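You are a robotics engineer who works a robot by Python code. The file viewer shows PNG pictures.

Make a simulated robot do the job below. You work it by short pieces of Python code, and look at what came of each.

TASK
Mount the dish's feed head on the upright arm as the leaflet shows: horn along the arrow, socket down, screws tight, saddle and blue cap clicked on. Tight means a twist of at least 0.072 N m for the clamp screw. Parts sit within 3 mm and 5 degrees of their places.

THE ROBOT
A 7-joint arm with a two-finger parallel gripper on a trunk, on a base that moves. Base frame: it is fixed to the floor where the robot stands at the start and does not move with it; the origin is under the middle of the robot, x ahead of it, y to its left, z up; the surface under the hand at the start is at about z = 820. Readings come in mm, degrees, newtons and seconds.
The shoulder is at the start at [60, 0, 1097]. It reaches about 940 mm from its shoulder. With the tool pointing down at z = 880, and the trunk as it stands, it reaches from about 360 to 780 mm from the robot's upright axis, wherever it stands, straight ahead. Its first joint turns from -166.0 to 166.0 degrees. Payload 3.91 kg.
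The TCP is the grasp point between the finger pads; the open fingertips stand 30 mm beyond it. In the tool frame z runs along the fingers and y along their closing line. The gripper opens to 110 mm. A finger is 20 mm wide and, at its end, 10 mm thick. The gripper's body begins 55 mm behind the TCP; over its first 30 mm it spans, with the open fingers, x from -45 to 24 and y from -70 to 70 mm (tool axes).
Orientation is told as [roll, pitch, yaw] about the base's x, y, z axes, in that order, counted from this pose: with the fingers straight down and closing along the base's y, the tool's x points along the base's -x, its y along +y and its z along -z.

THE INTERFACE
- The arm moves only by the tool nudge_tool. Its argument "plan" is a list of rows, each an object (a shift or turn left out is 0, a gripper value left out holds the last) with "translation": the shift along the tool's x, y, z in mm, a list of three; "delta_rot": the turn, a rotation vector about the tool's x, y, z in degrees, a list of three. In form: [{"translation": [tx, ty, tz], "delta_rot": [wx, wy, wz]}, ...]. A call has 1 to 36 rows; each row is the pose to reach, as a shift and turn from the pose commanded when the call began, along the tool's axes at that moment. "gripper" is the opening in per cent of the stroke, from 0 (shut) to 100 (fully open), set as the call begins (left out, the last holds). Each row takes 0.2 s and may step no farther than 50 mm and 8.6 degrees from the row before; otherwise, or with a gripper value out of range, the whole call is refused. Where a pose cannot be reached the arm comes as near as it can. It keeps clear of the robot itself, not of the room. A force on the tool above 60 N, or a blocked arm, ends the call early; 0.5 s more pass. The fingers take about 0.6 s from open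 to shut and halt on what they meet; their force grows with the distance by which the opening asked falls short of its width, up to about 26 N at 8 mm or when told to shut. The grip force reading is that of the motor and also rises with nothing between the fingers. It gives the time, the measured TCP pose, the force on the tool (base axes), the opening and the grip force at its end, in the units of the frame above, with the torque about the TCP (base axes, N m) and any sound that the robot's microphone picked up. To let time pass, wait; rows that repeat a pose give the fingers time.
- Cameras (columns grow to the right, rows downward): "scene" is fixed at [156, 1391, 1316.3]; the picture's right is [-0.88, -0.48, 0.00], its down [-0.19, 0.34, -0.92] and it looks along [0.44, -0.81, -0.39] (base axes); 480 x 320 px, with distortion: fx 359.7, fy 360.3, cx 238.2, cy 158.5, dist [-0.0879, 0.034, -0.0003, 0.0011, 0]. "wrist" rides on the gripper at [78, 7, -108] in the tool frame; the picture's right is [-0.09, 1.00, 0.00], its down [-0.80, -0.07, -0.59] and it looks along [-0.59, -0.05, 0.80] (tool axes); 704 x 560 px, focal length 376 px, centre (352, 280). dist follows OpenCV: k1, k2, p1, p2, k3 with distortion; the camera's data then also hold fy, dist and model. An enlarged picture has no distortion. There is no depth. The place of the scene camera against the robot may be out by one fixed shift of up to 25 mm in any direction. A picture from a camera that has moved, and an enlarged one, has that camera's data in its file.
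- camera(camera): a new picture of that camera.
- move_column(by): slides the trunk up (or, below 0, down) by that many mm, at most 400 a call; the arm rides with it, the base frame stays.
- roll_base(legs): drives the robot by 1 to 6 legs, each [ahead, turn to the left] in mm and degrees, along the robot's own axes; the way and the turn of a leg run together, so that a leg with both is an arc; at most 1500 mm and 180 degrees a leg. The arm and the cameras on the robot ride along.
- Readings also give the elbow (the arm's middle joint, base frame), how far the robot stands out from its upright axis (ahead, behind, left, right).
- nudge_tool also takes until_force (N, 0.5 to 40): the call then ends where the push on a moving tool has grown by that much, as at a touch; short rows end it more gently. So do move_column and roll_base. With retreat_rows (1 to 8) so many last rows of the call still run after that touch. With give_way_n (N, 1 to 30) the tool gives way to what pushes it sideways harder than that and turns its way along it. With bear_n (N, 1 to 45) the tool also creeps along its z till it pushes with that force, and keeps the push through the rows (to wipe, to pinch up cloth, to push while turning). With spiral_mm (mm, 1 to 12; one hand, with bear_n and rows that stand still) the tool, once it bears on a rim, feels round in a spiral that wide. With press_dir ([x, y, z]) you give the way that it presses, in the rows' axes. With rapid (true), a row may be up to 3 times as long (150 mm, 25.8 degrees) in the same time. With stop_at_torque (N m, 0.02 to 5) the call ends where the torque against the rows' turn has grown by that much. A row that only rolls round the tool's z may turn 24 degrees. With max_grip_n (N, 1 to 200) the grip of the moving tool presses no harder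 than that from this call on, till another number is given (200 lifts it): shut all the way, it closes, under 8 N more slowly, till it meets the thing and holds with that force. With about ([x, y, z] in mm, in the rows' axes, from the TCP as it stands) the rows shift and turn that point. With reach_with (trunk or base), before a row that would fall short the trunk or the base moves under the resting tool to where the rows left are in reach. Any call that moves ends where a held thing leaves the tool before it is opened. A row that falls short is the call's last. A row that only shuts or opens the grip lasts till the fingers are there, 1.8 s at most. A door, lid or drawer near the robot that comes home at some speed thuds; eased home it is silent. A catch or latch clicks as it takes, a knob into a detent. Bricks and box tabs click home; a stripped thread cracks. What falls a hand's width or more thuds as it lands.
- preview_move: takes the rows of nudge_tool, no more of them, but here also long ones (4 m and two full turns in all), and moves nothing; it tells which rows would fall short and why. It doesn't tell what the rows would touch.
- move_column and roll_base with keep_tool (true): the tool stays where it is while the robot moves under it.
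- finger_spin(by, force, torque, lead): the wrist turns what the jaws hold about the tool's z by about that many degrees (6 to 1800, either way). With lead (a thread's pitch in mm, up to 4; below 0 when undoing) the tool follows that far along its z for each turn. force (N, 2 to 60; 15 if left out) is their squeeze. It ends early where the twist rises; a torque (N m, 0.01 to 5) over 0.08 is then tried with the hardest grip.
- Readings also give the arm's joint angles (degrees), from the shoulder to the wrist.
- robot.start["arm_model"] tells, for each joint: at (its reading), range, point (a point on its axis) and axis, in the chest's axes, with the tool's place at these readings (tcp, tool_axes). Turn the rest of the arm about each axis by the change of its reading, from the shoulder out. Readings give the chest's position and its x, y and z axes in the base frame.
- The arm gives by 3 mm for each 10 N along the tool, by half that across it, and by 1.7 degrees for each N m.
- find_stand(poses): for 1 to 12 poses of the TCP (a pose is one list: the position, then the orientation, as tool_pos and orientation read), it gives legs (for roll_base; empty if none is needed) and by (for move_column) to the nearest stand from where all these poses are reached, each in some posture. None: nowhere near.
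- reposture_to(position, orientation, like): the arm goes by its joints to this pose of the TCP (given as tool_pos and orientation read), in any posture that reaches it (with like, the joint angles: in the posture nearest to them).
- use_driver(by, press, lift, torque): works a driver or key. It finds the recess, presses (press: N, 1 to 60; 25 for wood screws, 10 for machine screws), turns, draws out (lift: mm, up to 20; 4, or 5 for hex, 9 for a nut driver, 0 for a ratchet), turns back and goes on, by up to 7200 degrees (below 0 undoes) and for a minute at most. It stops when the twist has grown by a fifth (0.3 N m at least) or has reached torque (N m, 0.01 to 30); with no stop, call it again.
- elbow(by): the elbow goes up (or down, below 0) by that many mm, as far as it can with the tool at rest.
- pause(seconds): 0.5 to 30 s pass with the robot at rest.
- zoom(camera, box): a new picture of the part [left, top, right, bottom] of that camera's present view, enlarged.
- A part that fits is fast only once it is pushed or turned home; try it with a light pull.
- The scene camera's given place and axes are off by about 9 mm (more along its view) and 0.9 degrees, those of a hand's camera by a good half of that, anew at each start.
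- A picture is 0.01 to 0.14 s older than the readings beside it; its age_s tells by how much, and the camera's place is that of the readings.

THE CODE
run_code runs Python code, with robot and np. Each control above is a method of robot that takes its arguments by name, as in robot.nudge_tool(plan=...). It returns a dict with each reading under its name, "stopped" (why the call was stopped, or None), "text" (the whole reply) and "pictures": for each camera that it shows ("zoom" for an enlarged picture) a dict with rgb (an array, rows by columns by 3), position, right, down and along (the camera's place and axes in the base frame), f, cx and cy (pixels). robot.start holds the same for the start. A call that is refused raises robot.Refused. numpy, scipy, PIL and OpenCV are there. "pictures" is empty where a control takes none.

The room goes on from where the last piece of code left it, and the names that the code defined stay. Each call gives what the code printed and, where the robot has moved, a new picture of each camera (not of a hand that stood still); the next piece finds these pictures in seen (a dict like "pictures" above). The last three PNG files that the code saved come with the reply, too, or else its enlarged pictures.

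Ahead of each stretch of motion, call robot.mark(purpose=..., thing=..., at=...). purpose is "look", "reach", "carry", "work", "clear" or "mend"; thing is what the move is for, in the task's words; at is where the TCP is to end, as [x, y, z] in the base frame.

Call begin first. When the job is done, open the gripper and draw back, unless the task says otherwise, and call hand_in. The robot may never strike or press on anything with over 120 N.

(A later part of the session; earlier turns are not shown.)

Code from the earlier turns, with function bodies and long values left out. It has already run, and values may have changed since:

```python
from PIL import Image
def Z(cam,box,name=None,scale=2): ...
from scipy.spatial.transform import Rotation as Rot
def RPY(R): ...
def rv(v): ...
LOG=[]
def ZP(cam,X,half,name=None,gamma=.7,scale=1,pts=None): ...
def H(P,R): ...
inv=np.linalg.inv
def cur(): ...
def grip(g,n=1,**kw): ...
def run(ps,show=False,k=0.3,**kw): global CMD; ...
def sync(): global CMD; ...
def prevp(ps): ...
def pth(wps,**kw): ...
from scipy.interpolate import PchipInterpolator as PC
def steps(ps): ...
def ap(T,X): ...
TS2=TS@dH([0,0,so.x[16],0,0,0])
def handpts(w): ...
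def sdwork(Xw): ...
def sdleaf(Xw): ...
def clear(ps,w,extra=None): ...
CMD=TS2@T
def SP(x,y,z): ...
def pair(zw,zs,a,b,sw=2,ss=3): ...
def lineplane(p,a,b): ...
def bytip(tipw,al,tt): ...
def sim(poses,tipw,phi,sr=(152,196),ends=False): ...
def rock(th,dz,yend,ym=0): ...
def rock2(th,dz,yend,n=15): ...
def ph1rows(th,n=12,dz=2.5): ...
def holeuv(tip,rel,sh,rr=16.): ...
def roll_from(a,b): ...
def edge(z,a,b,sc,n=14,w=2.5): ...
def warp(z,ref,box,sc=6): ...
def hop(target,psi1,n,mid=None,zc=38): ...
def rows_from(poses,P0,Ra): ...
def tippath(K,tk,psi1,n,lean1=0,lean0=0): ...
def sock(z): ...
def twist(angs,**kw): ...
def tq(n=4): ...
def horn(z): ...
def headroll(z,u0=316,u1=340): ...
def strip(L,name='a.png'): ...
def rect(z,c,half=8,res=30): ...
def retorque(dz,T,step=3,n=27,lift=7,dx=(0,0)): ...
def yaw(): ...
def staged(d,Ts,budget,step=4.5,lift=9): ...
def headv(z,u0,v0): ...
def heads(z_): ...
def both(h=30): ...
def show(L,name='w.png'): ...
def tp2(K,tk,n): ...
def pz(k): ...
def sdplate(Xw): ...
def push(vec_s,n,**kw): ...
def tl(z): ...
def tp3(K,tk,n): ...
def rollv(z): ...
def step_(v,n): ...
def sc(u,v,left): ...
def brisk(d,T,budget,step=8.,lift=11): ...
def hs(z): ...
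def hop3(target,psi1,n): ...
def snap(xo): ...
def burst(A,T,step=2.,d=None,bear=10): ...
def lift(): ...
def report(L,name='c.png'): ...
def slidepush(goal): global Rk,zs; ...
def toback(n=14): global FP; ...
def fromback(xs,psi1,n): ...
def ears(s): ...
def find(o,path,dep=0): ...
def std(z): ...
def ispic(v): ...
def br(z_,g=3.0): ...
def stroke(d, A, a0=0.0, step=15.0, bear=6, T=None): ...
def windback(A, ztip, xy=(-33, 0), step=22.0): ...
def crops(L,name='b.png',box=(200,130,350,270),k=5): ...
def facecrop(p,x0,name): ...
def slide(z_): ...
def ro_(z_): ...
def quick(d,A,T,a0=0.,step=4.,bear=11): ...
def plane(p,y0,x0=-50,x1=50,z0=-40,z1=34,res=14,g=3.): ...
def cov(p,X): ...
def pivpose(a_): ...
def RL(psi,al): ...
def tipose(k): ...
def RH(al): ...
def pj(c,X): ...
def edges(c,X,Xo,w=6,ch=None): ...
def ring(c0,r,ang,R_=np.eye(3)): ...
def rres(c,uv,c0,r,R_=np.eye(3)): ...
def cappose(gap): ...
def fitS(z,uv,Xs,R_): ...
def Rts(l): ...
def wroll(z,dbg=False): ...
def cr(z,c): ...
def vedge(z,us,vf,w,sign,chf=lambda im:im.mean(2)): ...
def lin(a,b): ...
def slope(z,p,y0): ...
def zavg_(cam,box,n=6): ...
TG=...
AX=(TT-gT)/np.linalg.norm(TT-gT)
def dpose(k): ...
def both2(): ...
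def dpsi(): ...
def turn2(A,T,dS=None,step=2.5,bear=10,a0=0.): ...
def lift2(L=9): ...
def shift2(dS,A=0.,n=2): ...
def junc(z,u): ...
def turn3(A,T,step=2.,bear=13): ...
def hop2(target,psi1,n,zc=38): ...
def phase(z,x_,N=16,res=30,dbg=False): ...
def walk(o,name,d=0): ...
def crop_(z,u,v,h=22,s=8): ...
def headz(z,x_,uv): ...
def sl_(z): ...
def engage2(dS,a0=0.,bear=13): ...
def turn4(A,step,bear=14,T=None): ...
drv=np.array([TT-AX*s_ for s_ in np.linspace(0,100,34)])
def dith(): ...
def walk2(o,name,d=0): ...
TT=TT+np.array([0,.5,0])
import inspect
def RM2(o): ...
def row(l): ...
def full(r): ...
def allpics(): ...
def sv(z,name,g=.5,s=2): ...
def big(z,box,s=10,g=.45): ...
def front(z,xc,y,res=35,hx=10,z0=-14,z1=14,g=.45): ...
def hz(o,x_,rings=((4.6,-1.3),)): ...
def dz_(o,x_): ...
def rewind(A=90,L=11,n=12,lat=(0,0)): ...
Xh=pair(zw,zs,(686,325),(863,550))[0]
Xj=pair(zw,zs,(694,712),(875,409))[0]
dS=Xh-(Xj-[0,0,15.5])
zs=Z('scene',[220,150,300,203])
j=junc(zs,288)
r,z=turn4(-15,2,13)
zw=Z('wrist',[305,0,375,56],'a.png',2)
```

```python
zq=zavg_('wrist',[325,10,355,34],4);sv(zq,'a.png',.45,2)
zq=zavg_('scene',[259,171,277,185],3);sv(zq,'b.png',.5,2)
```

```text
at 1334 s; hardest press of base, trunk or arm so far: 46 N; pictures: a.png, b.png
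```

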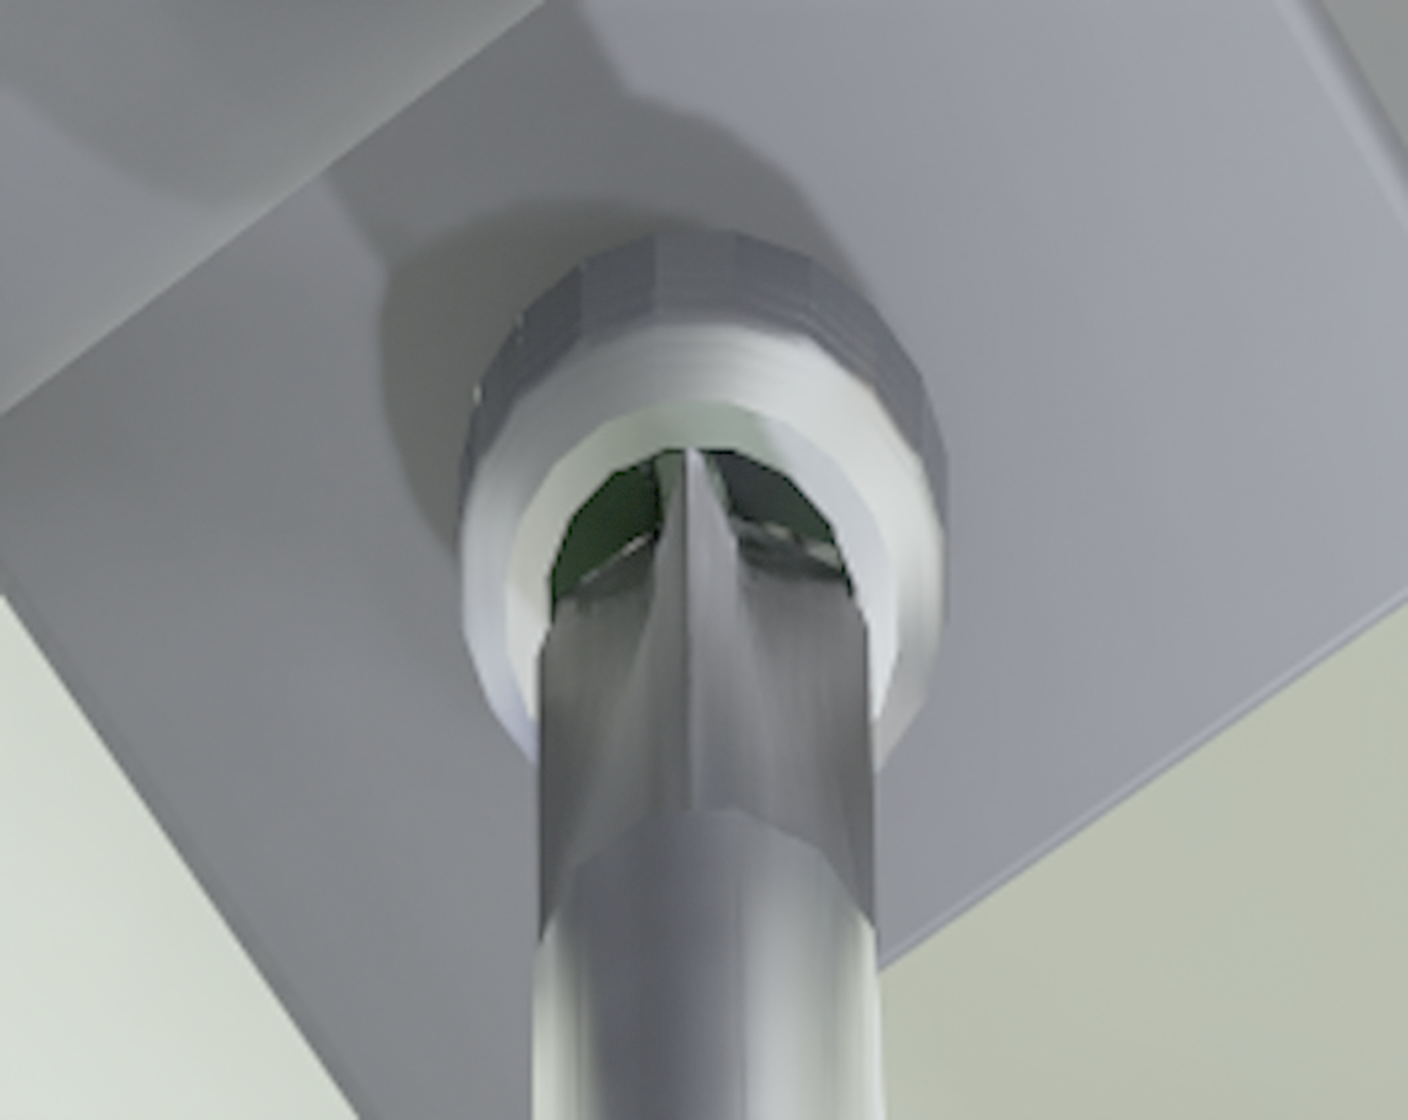

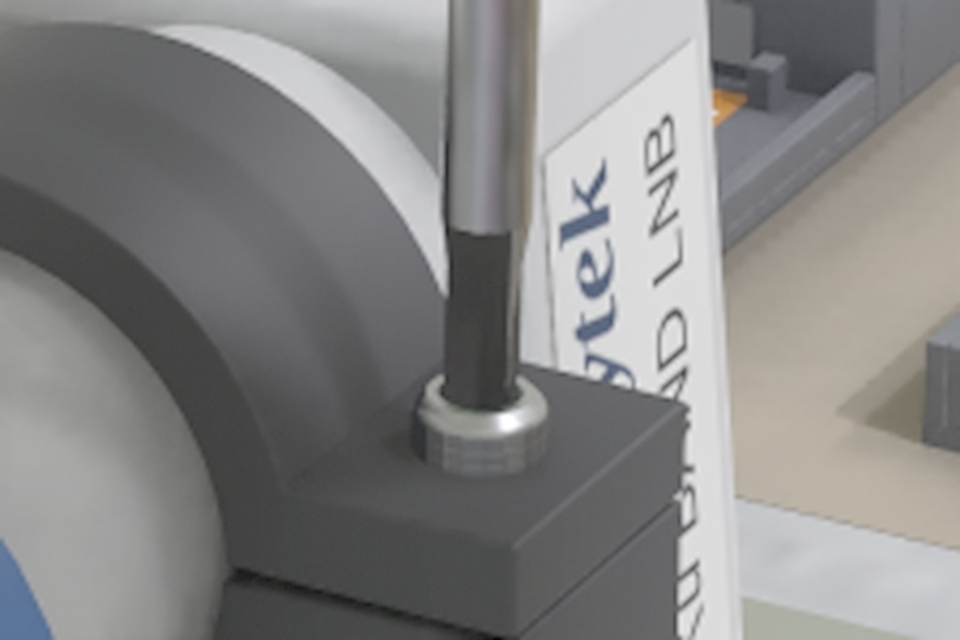

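```python
zs=Z('scene',[220,150,300,203]);j=junc(zs,288);print(j,headroll(zs,306,345))
if j>449:
    r,z=turn4(58,3,16,0.32);full(r);print(row(r),dz_(z,-33),dz_(z,33))
zw=Z('wrist',[305,0,375,56],'a.png',2);print(phase(zw,-33))
```

```text
454.5 roll 4.49  slide -3.98
T 0.32 turned 13.3 psi 314.7 1339.1 [-0.5, 0.7, -1.2] [0.03, 0.05, 0.02] stopped in row 7:  None roll 4.44  slide -4.05 near 71.30 far 57.58 304.5 454.5
    ['stopped in row 7: the torque grew by the amount asked; the commanded pose is now the measured one'] q [  31.    4.   41.   94.   17.   96. -128.] elbow [147.0, 656.6, 1365.0] chest [26.2, 669.2, 987.6]
1339.1 psi 314.7 tip [-32.4   5.    8.9] F [-0.5, 0.7, -1.2] Tz 0.01 stopped in row 7: the torque grew by the  -0.2073015873015875 0.3279365079365081
12.3
at 1340 s; hardest press of base, trunk or arm so far: 46 N; pictures: scene, wrist, a.png
```

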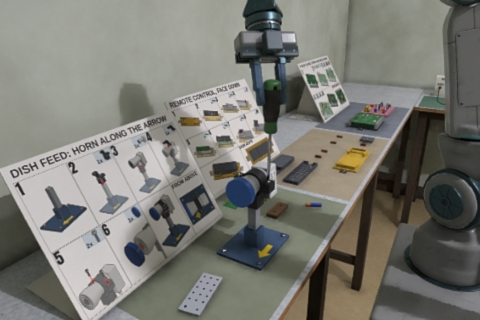

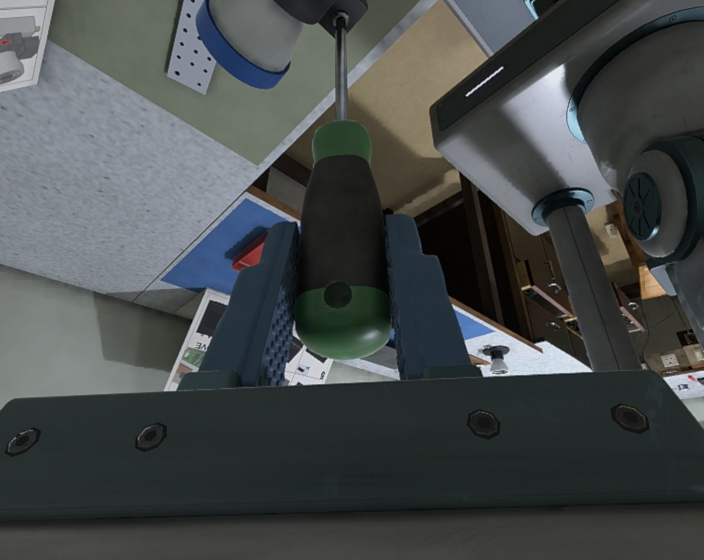

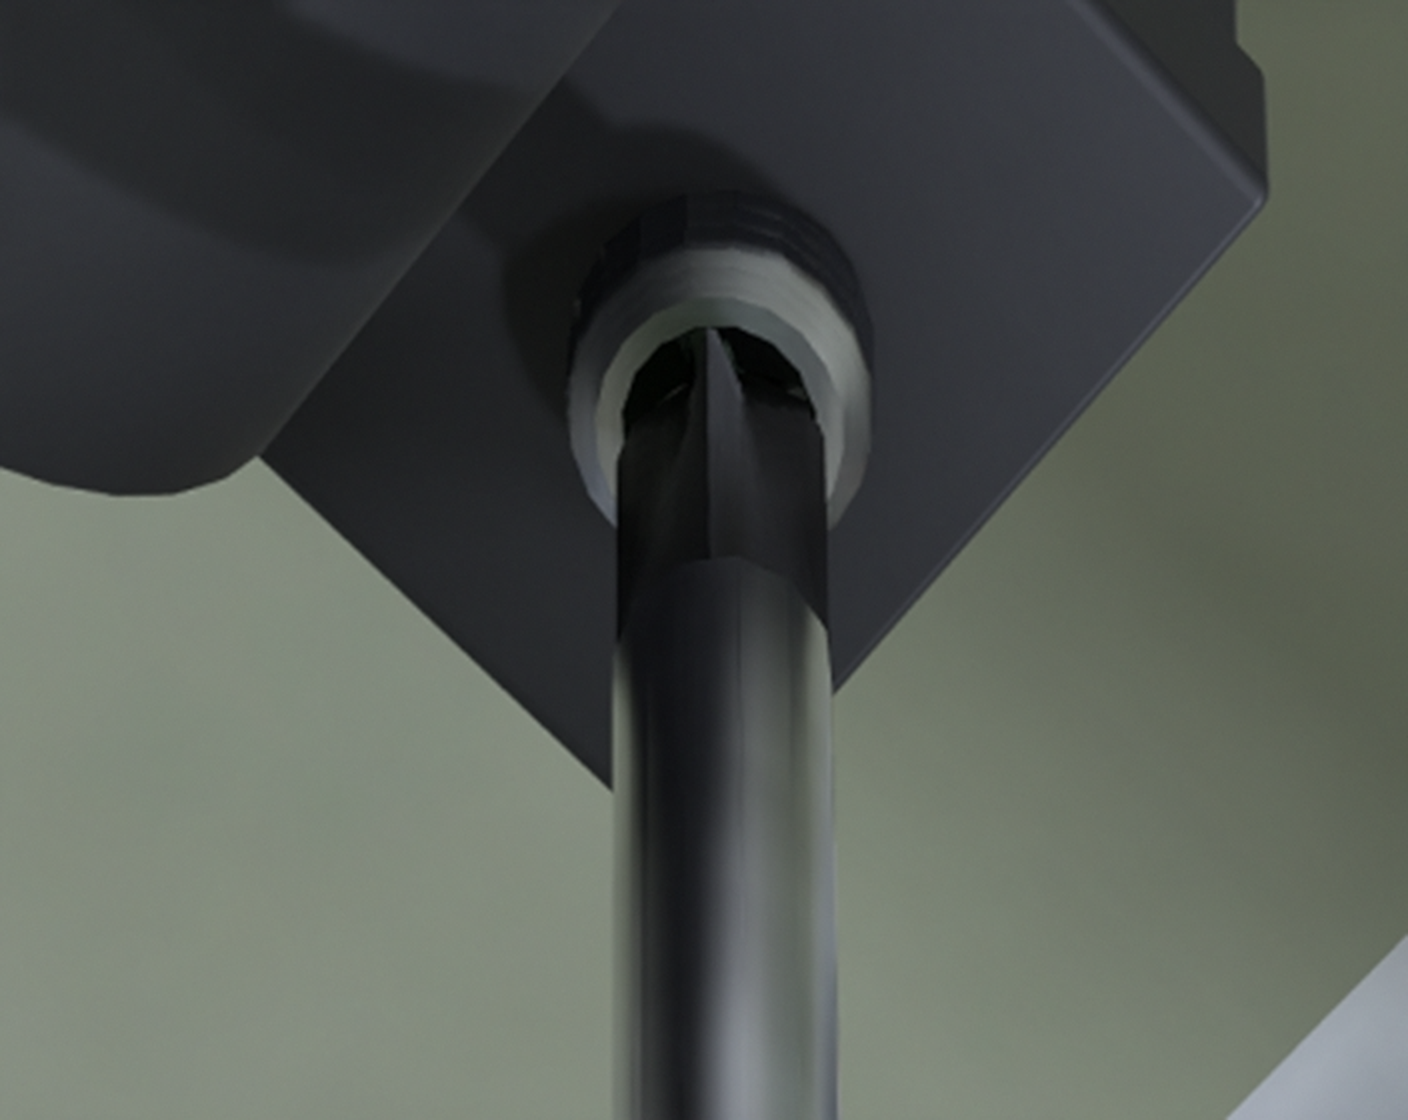

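```python
r,z=turn4(36,1.5,16,0.32);full(r);print(row(r),dz_(z,-33),dz_(z,33))
zw=Z('wrist',[305,0,375,56],'a.png',2);print(phase(zw,-33))
```

```text
T 0.32 turned 1.4 psi 313.3 1344.0 [-0.8, 0.2, 0.4] [-0.08, 0.15, 0.21] stopped in row 5:  None roll 4.43  slide -4.15 near 71.30 far 57.58 304.5 454.5
    ['stopped in row 5: the torque grew by the amount asked; the commanded pose is now the measured one'] q [  31.    4.   40.   94.   18.   95. -127.] elbow [141.2, 660.2, 1366.2] chest [25.9, 669.3, 987.6]
1344.0 psi 313.3 tip [-32.1   4.    9.2] F [-0.8, 0.2, 0.4] Tz 0.20 stopped in row 5: the torque grew by the  -0.22285714285714306 0.3311111111111113
13.4
at 1345 s; hardest press of base, trunk or arm so far: 46 N; pictures: scene, wrist, a.png
```

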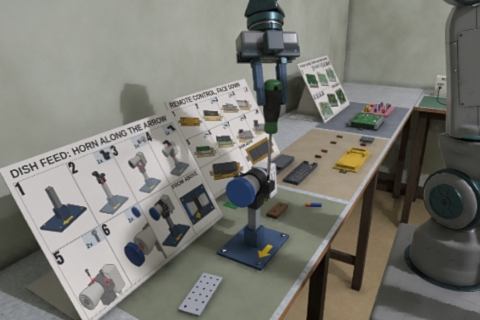

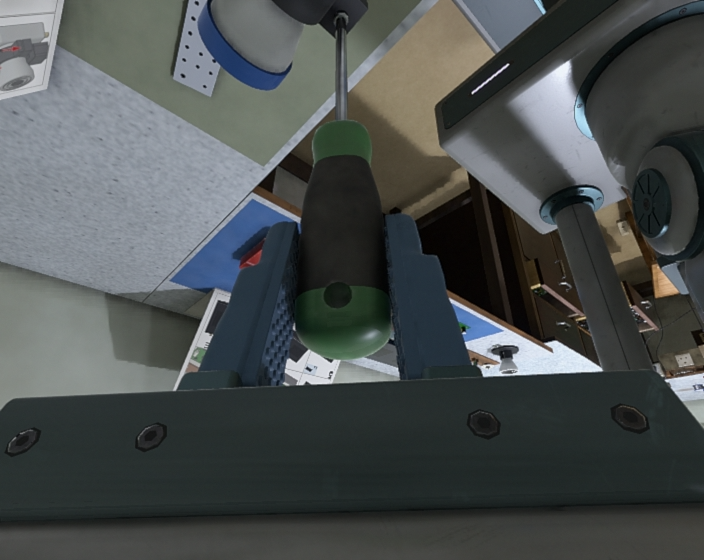

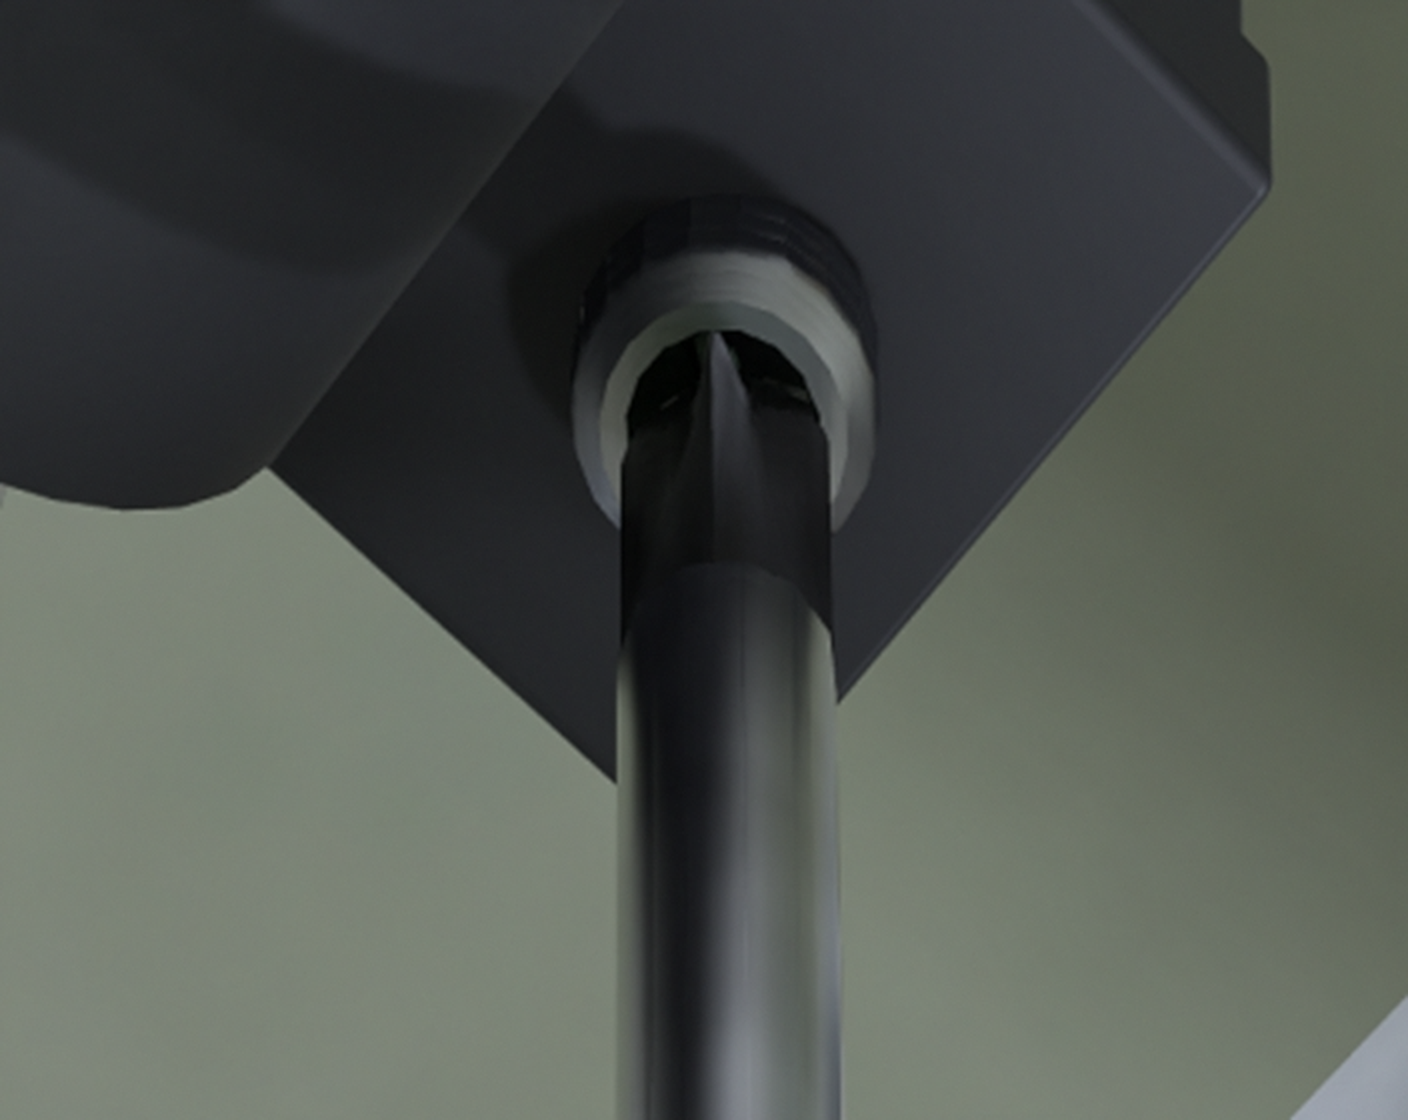

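```python
robot.mark(purpose='clear',thing='clamp screw',at=[float(x) for x in cur()[0]+[0,0,12]])
r=lift2(12);full(r)
zw=Z('wrist',[305,0,375,56],'a.png',2);zs=Z('scene',[220,150,300,203],'b.png',3);print(phase(zw,-33,dbg=True),dz_(zs,-33),dz_(zs,33),headroll(zs,306,345));NW1=zw
```

```text
lift 1348.2 [-0.2, -0.4, -1.3] pop
    ['heard: pop'] q [  31.    3.   40.   92.   18.   97. -126.] elbow [141.2, 660.2, 1366.2] chest [26.4, 669.2, 987.9]
[0.86 0.83 2.9  3.66] 4.483084320128273
13.8 -0.6294915254237294 0.5737037037037042 roll 4.36  slide -7.22
at 1349 s; hardest press of base, trunk or arm so far: 46 N; pictures: scene, wrist, a.png, b.png
```

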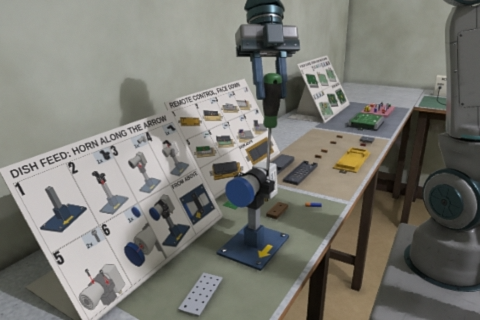

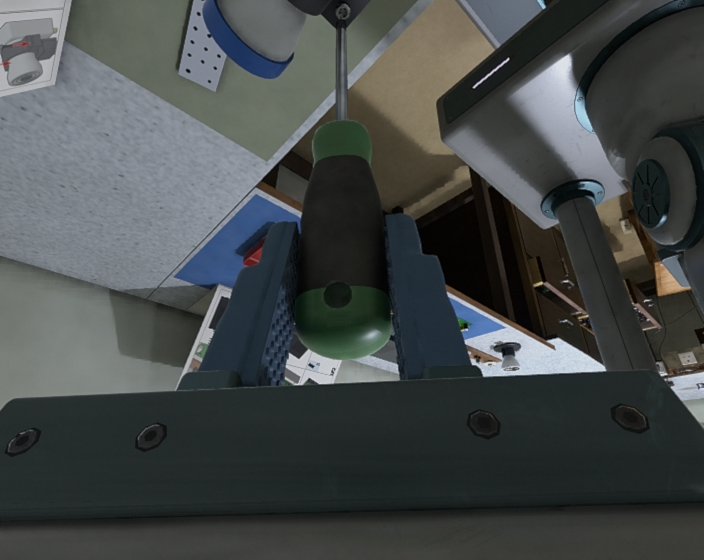

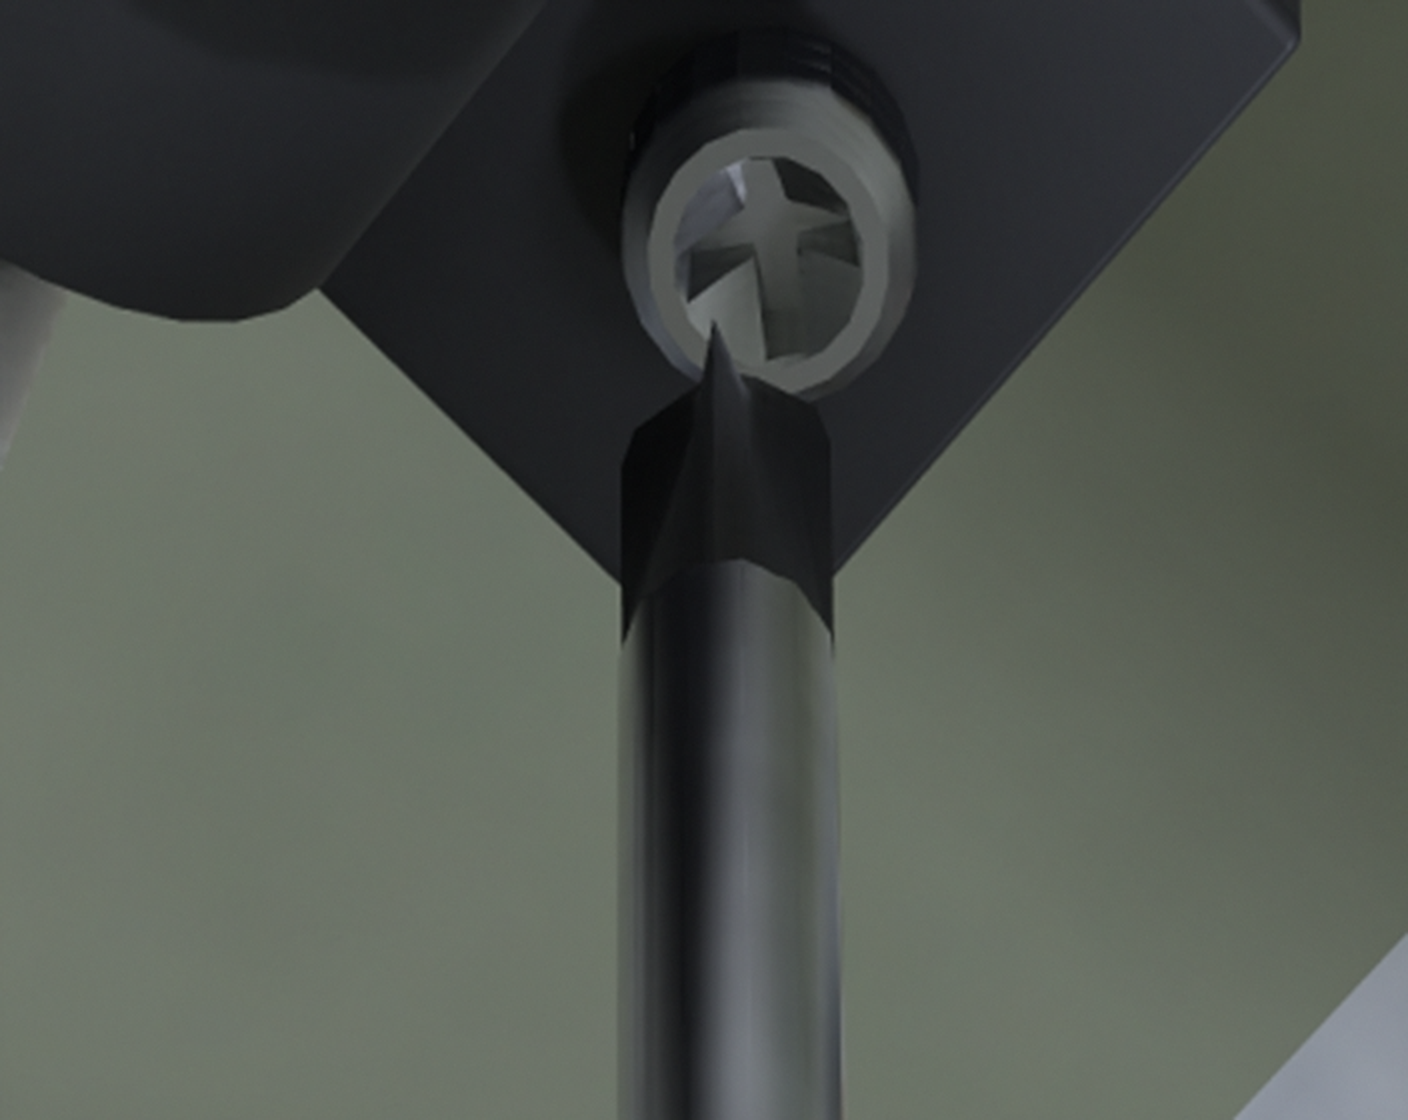

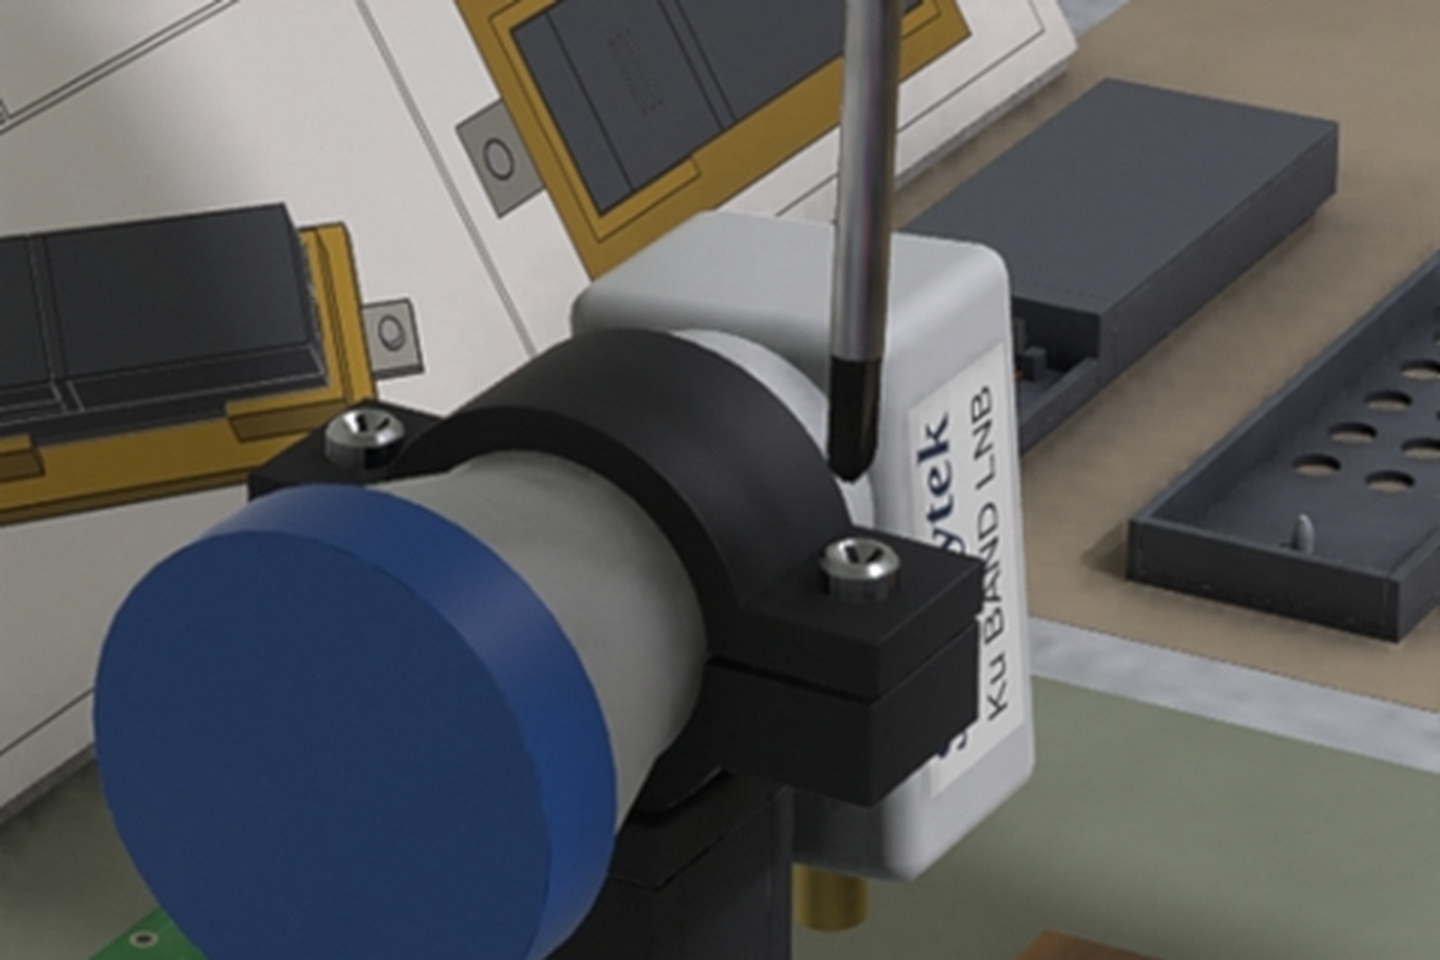

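```python
for l in LOG:
    if 40<l['t']<54 or 1150<l['t']<1170:
        print(l['t'],np.round(ap(inv(TS2),np.array(l['tool_pos'])),1),l['orientation'],l['force'],l['ft_torque'],l['width'],l.get('heard'),(l['stopped'] or '')[:25])
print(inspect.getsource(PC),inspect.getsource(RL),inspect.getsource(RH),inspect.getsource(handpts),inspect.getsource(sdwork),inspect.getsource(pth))
print(TG,TT,AX)
Xj=pair(zw,zs,(728,668),(857,357))[0];print(Xj,ap(inv(H(*cur())),ap(TS2,Xj-[0,0,15.5])))
```

```text
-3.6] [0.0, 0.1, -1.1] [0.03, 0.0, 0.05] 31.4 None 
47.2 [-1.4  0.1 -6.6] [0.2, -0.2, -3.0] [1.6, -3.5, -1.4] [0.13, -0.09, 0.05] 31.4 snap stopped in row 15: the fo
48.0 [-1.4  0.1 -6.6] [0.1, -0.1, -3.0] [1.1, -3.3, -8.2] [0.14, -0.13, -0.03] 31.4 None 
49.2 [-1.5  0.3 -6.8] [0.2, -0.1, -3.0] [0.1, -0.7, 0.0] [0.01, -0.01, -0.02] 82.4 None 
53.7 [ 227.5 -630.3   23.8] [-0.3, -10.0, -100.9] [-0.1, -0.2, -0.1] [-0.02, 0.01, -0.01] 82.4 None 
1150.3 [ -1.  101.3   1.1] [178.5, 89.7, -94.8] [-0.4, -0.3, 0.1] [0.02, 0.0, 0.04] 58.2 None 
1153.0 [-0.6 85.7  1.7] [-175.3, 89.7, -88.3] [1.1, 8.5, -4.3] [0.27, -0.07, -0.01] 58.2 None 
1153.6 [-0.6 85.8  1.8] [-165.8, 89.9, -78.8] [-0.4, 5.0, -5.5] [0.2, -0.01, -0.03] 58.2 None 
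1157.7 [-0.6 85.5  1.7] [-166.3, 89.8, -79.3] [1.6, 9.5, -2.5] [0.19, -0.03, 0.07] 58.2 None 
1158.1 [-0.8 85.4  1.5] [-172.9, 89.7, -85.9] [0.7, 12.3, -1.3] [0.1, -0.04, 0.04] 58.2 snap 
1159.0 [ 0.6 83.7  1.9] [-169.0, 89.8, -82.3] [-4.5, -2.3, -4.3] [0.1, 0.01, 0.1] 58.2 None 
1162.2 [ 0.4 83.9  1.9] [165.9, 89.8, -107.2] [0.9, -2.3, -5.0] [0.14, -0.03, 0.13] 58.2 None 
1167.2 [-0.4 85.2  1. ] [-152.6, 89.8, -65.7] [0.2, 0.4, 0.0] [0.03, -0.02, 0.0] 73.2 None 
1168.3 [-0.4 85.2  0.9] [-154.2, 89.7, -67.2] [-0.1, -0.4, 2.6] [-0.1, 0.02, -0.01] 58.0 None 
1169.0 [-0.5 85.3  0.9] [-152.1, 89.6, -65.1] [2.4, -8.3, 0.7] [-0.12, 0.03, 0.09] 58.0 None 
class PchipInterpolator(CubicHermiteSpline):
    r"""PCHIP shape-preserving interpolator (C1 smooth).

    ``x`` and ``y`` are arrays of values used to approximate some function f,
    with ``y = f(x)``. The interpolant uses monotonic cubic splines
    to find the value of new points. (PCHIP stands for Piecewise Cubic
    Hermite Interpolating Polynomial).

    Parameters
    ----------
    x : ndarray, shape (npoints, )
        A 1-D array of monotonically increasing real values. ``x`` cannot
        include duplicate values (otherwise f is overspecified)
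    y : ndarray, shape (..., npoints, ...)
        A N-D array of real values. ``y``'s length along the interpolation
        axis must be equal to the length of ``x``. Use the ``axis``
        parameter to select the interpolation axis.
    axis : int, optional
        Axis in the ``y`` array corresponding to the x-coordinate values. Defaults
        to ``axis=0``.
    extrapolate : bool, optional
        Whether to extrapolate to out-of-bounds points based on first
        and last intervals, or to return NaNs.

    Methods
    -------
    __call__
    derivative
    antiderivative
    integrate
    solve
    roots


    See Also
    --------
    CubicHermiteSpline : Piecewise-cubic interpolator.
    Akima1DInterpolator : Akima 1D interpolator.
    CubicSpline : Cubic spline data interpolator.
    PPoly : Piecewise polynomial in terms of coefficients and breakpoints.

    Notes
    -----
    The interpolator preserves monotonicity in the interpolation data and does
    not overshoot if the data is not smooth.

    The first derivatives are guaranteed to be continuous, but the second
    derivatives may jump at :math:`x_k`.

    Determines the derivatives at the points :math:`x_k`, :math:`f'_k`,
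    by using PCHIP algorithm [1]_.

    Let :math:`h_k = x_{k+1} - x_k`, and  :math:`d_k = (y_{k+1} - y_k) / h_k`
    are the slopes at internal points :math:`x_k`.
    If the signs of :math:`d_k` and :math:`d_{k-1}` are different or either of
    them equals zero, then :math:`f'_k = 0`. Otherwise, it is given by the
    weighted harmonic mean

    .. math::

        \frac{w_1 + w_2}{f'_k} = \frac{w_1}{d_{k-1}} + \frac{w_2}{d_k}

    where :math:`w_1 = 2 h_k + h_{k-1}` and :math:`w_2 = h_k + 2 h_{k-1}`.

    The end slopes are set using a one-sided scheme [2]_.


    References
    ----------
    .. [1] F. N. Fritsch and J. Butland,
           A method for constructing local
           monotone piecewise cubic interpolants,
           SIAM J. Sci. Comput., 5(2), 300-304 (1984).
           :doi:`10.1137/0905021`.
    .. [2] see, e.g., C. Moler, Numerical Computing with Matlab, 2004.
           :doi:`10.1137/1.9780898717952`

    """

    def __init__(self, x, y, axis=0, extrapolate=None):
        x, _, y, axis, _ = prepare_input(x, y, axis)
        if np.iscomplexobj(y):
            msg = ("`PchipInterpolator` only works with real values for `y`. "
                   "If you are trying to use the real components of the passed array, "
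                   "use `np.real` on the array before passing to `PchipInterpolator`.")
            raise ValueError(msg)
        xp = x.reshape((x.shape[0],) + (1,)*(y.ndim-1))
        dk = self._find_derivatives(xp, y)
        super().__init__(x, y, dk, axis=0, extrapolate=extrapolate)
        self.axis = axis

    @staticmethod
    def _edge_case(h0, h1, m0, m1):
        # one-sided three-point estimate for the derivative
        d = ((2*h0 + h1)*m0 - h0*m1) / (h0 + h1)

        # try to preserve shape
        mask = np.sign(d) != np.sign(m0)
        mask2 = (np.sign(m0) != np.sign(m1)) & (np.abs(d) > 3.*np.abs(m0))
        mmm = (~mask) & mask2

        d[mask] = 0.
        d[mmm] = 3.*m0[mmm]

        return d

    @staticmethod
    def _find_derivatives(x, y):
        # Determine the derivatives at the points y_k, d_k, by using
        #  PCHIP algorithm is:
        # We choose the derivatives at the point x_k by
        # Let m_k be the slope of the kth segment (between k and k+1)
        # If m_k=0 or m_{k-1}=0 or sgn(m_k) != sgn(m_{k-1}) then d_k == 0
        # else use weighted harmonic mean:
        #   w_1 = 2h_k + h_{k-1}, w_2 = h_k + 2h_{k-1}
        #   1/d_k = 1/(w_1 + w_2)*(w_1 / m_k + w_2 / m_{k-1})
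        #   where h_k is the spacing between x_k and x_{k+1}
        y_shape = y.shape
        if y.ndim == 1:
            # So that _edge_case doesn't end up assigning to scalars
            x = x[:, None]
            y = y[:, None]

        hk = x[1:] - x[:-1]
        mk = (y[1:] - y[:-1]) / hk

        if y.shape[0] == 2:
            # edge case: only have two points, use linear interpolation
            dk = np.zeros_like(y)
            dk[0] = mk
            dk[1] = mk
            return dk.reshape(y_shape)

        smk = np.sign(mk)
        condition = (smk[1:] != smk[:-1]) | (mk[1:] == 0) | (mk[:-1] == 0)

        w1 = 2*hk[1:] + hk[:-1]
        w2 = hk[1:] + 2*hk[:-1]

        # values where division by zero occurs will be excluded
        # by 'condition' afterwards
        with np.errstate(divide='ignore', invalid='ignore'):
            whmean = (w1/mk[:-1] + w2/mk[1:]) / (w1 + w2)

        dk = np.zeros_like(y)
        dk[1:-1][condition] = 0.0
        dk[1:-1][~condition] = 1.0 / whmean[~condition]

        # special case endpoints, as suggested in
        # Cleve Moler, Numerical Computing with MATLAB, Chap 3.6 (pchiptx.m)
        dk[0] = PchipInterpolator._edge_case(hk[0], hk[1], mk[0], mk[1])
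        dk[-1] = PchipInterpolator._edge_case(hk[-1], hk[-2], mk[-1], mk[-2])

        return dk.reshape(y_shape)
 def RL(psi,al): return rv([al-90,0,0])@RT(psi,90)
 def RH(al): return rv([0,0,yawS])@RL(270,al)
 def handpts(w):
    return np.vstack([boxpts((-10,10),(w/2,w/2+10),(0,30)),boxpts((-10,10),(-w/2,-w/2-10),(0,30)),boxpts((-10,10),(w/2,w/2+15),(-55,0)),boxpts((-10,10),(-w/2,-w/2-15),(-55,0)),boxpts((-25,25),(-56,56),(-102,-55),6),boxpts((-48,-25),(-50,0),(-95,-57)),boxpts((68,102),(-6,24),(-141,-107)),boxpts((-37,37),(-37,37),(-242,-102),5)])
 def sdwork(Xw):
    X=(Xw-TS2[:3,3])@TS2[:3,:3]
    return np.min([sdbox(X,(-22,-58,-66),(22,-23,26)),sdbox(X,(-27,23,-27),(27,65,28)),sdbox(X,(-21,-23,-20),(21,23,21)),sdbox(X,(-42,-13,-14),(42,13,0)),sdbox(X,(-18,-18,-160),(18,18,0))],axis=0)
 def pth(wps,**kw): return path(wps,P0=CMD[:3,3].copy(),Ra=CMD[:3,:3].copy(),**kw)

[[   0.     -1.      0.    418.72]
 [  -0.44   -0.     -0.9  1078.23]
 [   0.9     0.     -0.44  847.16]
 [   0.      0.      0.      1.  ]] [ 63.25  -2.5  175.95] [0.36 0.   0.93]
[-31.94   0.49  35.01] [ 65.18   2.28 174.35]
at 1349 s; hardest press of base, trunk or arm so far: 46 N; pictures: none, as the robot has not moved
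```

```python
for l in LOG:
    if 34<l['t']<50:
        print(l['t'],np.round(ap(inv(TS2),np.array(l['tool_pos'])),1),l['orientation'],l['force'],l['ft_torque'],l['width'],l.get('heard'),(l['stopped'] or '')[:25])
def laypath(n=30,zend=829):
    tip0=ap(CMD,TT);p0=dpsi()
    K=np.array([[*tip0,p0,90],[tip0[0]-2,tip0[1]+14,1024,p0+(270-p0)*.2,87],[.5*tip0[0]+222,850,1034,p0+(270-p0)*.65,72],[428,884,1005,p0+(270-p0)*.95,52],[421,890,925,270,27],[419.3,889.6,850,270,8],[419.3,889.3,zend,270,4.8]])
    t=np.array([0,1.2,3.6,6,8.7,11,12]);w=np.ones(n);w[[0,-1]]=.4;w[[1,-2]]=.75;w=np.cumsum(w)/w.sum()
    return [dpose(k) for k in PC(t,K)(w*12)]
ps=laypath(20);print(steps(ps));clear(ps,32,drv);prevp(ps);print(ps[-1][0],RPY(ps[-1][1]))
```

```text
34.3 [359.7 -35.8 -61.7] [0.0, -0.1, -87.6] [-0.9, -0.4, 0.5] [-0.02, 0.01, 0.0] 75.6 None 
36.7 [ 361.4  -30.2 -112. ] [-0.1, -0.1, -85.9] [0.7, 0.6, 1.1] [0.0, 0.01, 0.0] 75.6 None 
37.4 [ 361.2  -28.3 -110.9] [0.0, -0.2, -85.9] [0.3, 0.2, 0.4] [0.0, -0.01, 0.02] 31.4 None 
42.1 [31.   2.3 48.6] [0.0, -0.1, -3.6] [-0.2, 0.2, -0.5] [-0.01, 0.03, 0.0] 31.4 None 
43.7 [-0.4 -1.4 22.7] [0.0, -0.1, -3.6] [0.0, 0.1, -1.1] [0.03, 0.0, 0.05] 31.4 None 
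47.2 [-1.4  0.1 -6.6] [0.2, -0.2, -3.0] [1.6, -3.5, -1.4] [0.13, -0.09, 0.05] 31.4 snap stopped in row 15: the fo
48.0 [-1.4  0.1 -6.6] [0.1, -0.1, -3.0] [1.1, -3.3, -8.2] [0.14, -0.13, -0.03] 31.4 None 
49.2 [-1.5  0.3 -6.8] [0.2, -0.1, -3.0] [0.1, -0.7, 0.0] [0.01, -0.01, -0.02] 82.4 None 
(np.float64(42.431679539962424), np.float64(7.125066787545176))
clearance work/leaflet/table [ 11.17 149.69   7.69] [ 0 19 19]
20 every row is in reach
[ 416.8  1075.1   849.91] [-0.   63.81 90.  ]
at 1349 s; hardest press of base, trunk or arm so far: 46 N; pictures: scene, wrist
```

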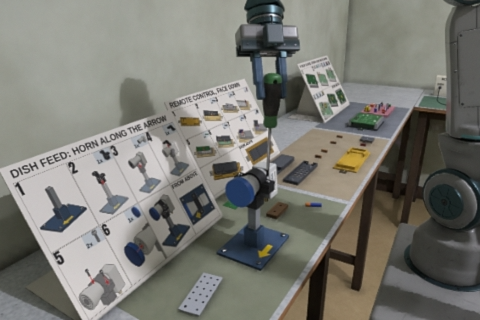

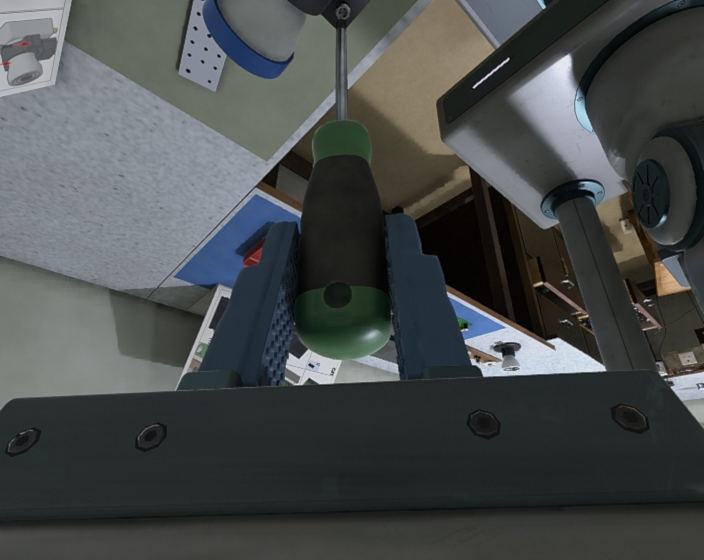

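```python
TT=np.array([65,0.,175.3])
ps=laypath(20);ps=[(p+np.array([0,3,1.5])*(i+1)/20,R_) for i,(p,R_) in enumerate(ps)];print(ps[-1][0])
robot.mark(purpose='mend',thing='screwdriver',at=[418.7,1078.5,846.])
r=run(ps,k=1);full(r)
ZP('scene',np.array([419,1000,830.]),45,'b.png',scale=2)
```

```text
[ 419.3  1078.29  849.55]
t 1353.2 pos [ 417.29 1077.69  850.11] ori [ 0.32 64.07 90.35] F [0.0, 1.4, -0.2] T [0.05, 0.04, 0.0] w 31.2 g 26.1 stop None {'hardest press of base, trunk or arm so far': '46 N', 'stops so far': 4}
  q [-62.1, 67.7, 1.7, 55.0, -29.9, 115.4, -26.2] elbow [268.5, 983.4, 1098.9] chest z 988.0
    [] q [-62.  68.   2.  55. -30. 115. -26.] elbow [268.5, 983.4, 1098.9] chest [26.2, 669.4, 988.0]
at 1353 s; hardest press of base, trunk or arm so far: 46 N; pictures: scene, wrist, b.png
```

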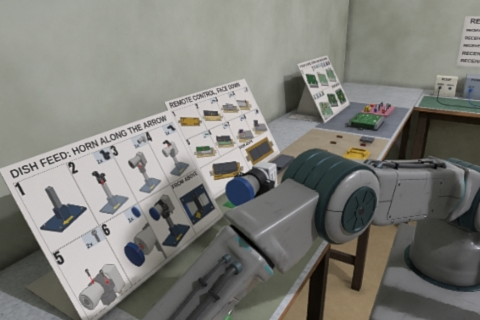

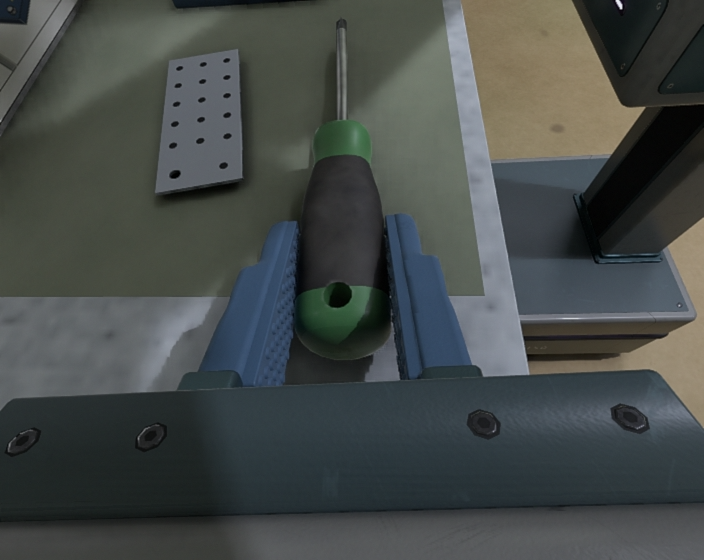

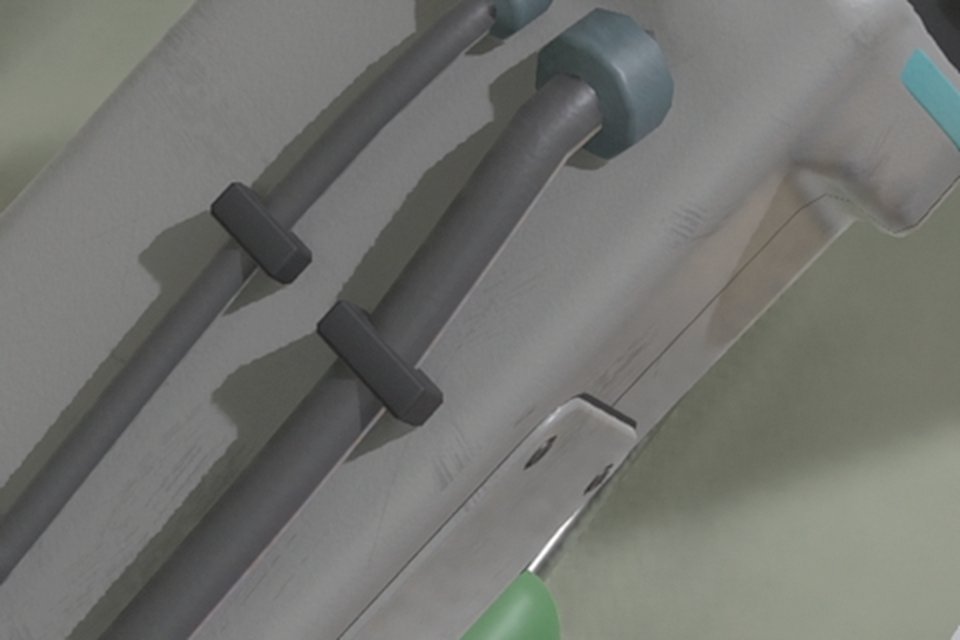

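```python
P,R=cur();ps=[(P+np.array([1.3,.6,-6.])*u,R) for u in (.34,.67,1)]
r=run(ps,k=1,until_force=3);full(r)
grip(48);sync();TG2=H(*cur())
```

```text
t 1354.5 pos [ 417.93 1078.79  845.6 ] ori [ 0.43 64.06 90.32] F [0.4, 0.1, 0.4] T [0.01, 0.01, 0.03] w 31.2 g 26.3 stop stopped in row 3: the force on the tool changed by as much as was asked; the commanded pose now lies on the row's line, as far along as the tool got {'hardest press of base, trunk or arm so far': '46 N', 'stops so far': 4, 'stopped in row 3': "the force on the tool changed by as much as was asked; the commanded pose now lies on the row's line, as far along as the tool got"}
  q [-62.1, 68.5, 1.7, 54.2, -30.0, 115.6, -26.3] elbow [268.9, 984.1, 1094.8] chest z 987.9
    ["stopped in row 3: the force on the tool changed by as much as was asked; the commanded pose now lies on the row's line, as far along as the tool got"] q [-62.  68.   2.  54. -30. 116. -26.] elbow [268.9, 984.1, 1094.8] chest [26.3, 669.4, 987.9]
t 1355.0 pos [ 416.51 1079.07  844.12] ori [ 0.17 64.07 90.12] F [0.5, 0.5, -0.1] T [-0.01, 0.01, -0.02] w 52.6 g 0.1 stop None {'mean force': [0.12, -0.4, 0.48], 'hardest press of base, trunk or arm so far': '46 N', 'stops so far': 4}
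at 1355 s; hardest press of base, trunk or arm so far: 46 N; pictures: scene, wrist
```

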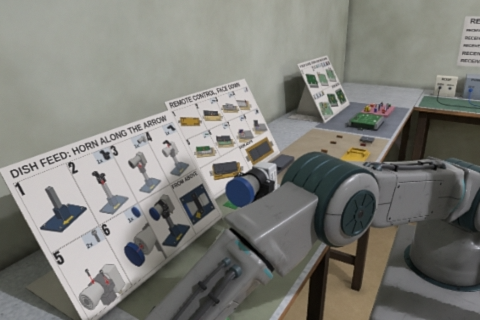

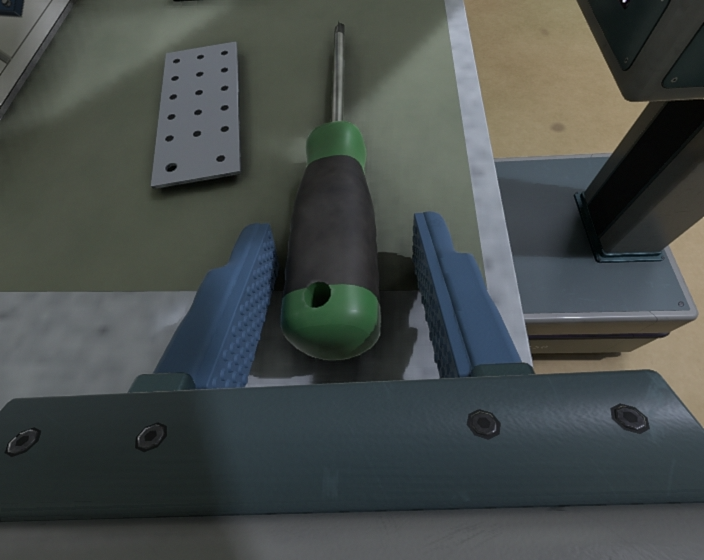

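```python
W=robot.camera(camera='wrist')['pictures']['wrist'];Image.fromarray(W['rgb']).save('a.png')
def tpath(K,t,n):
    K=np.array(K,float);w=np.ones(n);w[[0,-1]]=.4;w[[1,-2]]=.75;w=np.cumsum(w)/w.sum();return PC(t,K)(w*t[-1])
def slerpR(Ra,Rb,u): return Ra@Rot.from_rotvec(u*Rot.from_matrix(Ra.T@Rb).as_rotvec()).as_matrix()
def Rbox(yaw_,roll_): return TS2[:3,:3]@rv([0,0,yaw_])@rv([0,roll_,0])@TS2[:3,:3].T@RH(90)
P,R=cur();Rb_=Rbox(-2,4.4);Ph=SP(3,-44,68)
K=tpath([[*P,0],[P[0]+1,P[1]-3,P[2]+45,.02],[435,1010,990,.3],[458,880,1075,.68],[Ph[0],Ph[1]+25,1075,.96],[*Ph,1]],[0,1.3,4.5,8,11.3,12.5],17)
ps=[(k[:3],slerpR(R,Rb_,k[3])) for k in K];print(steps(ps));clear(ps,66);pr=prevp(ps)
```

```text
(np.float64(40.602186348921094), np.float64(6.045069877220241))
clearance work/leaflet/table [ 14.75 151.38  13.47] [16  0  0]
17 every row is in reach
at 1355 s; hardest press of base, trunk or arm so far: 46 N; pictures: scene, wrist, a.png
```

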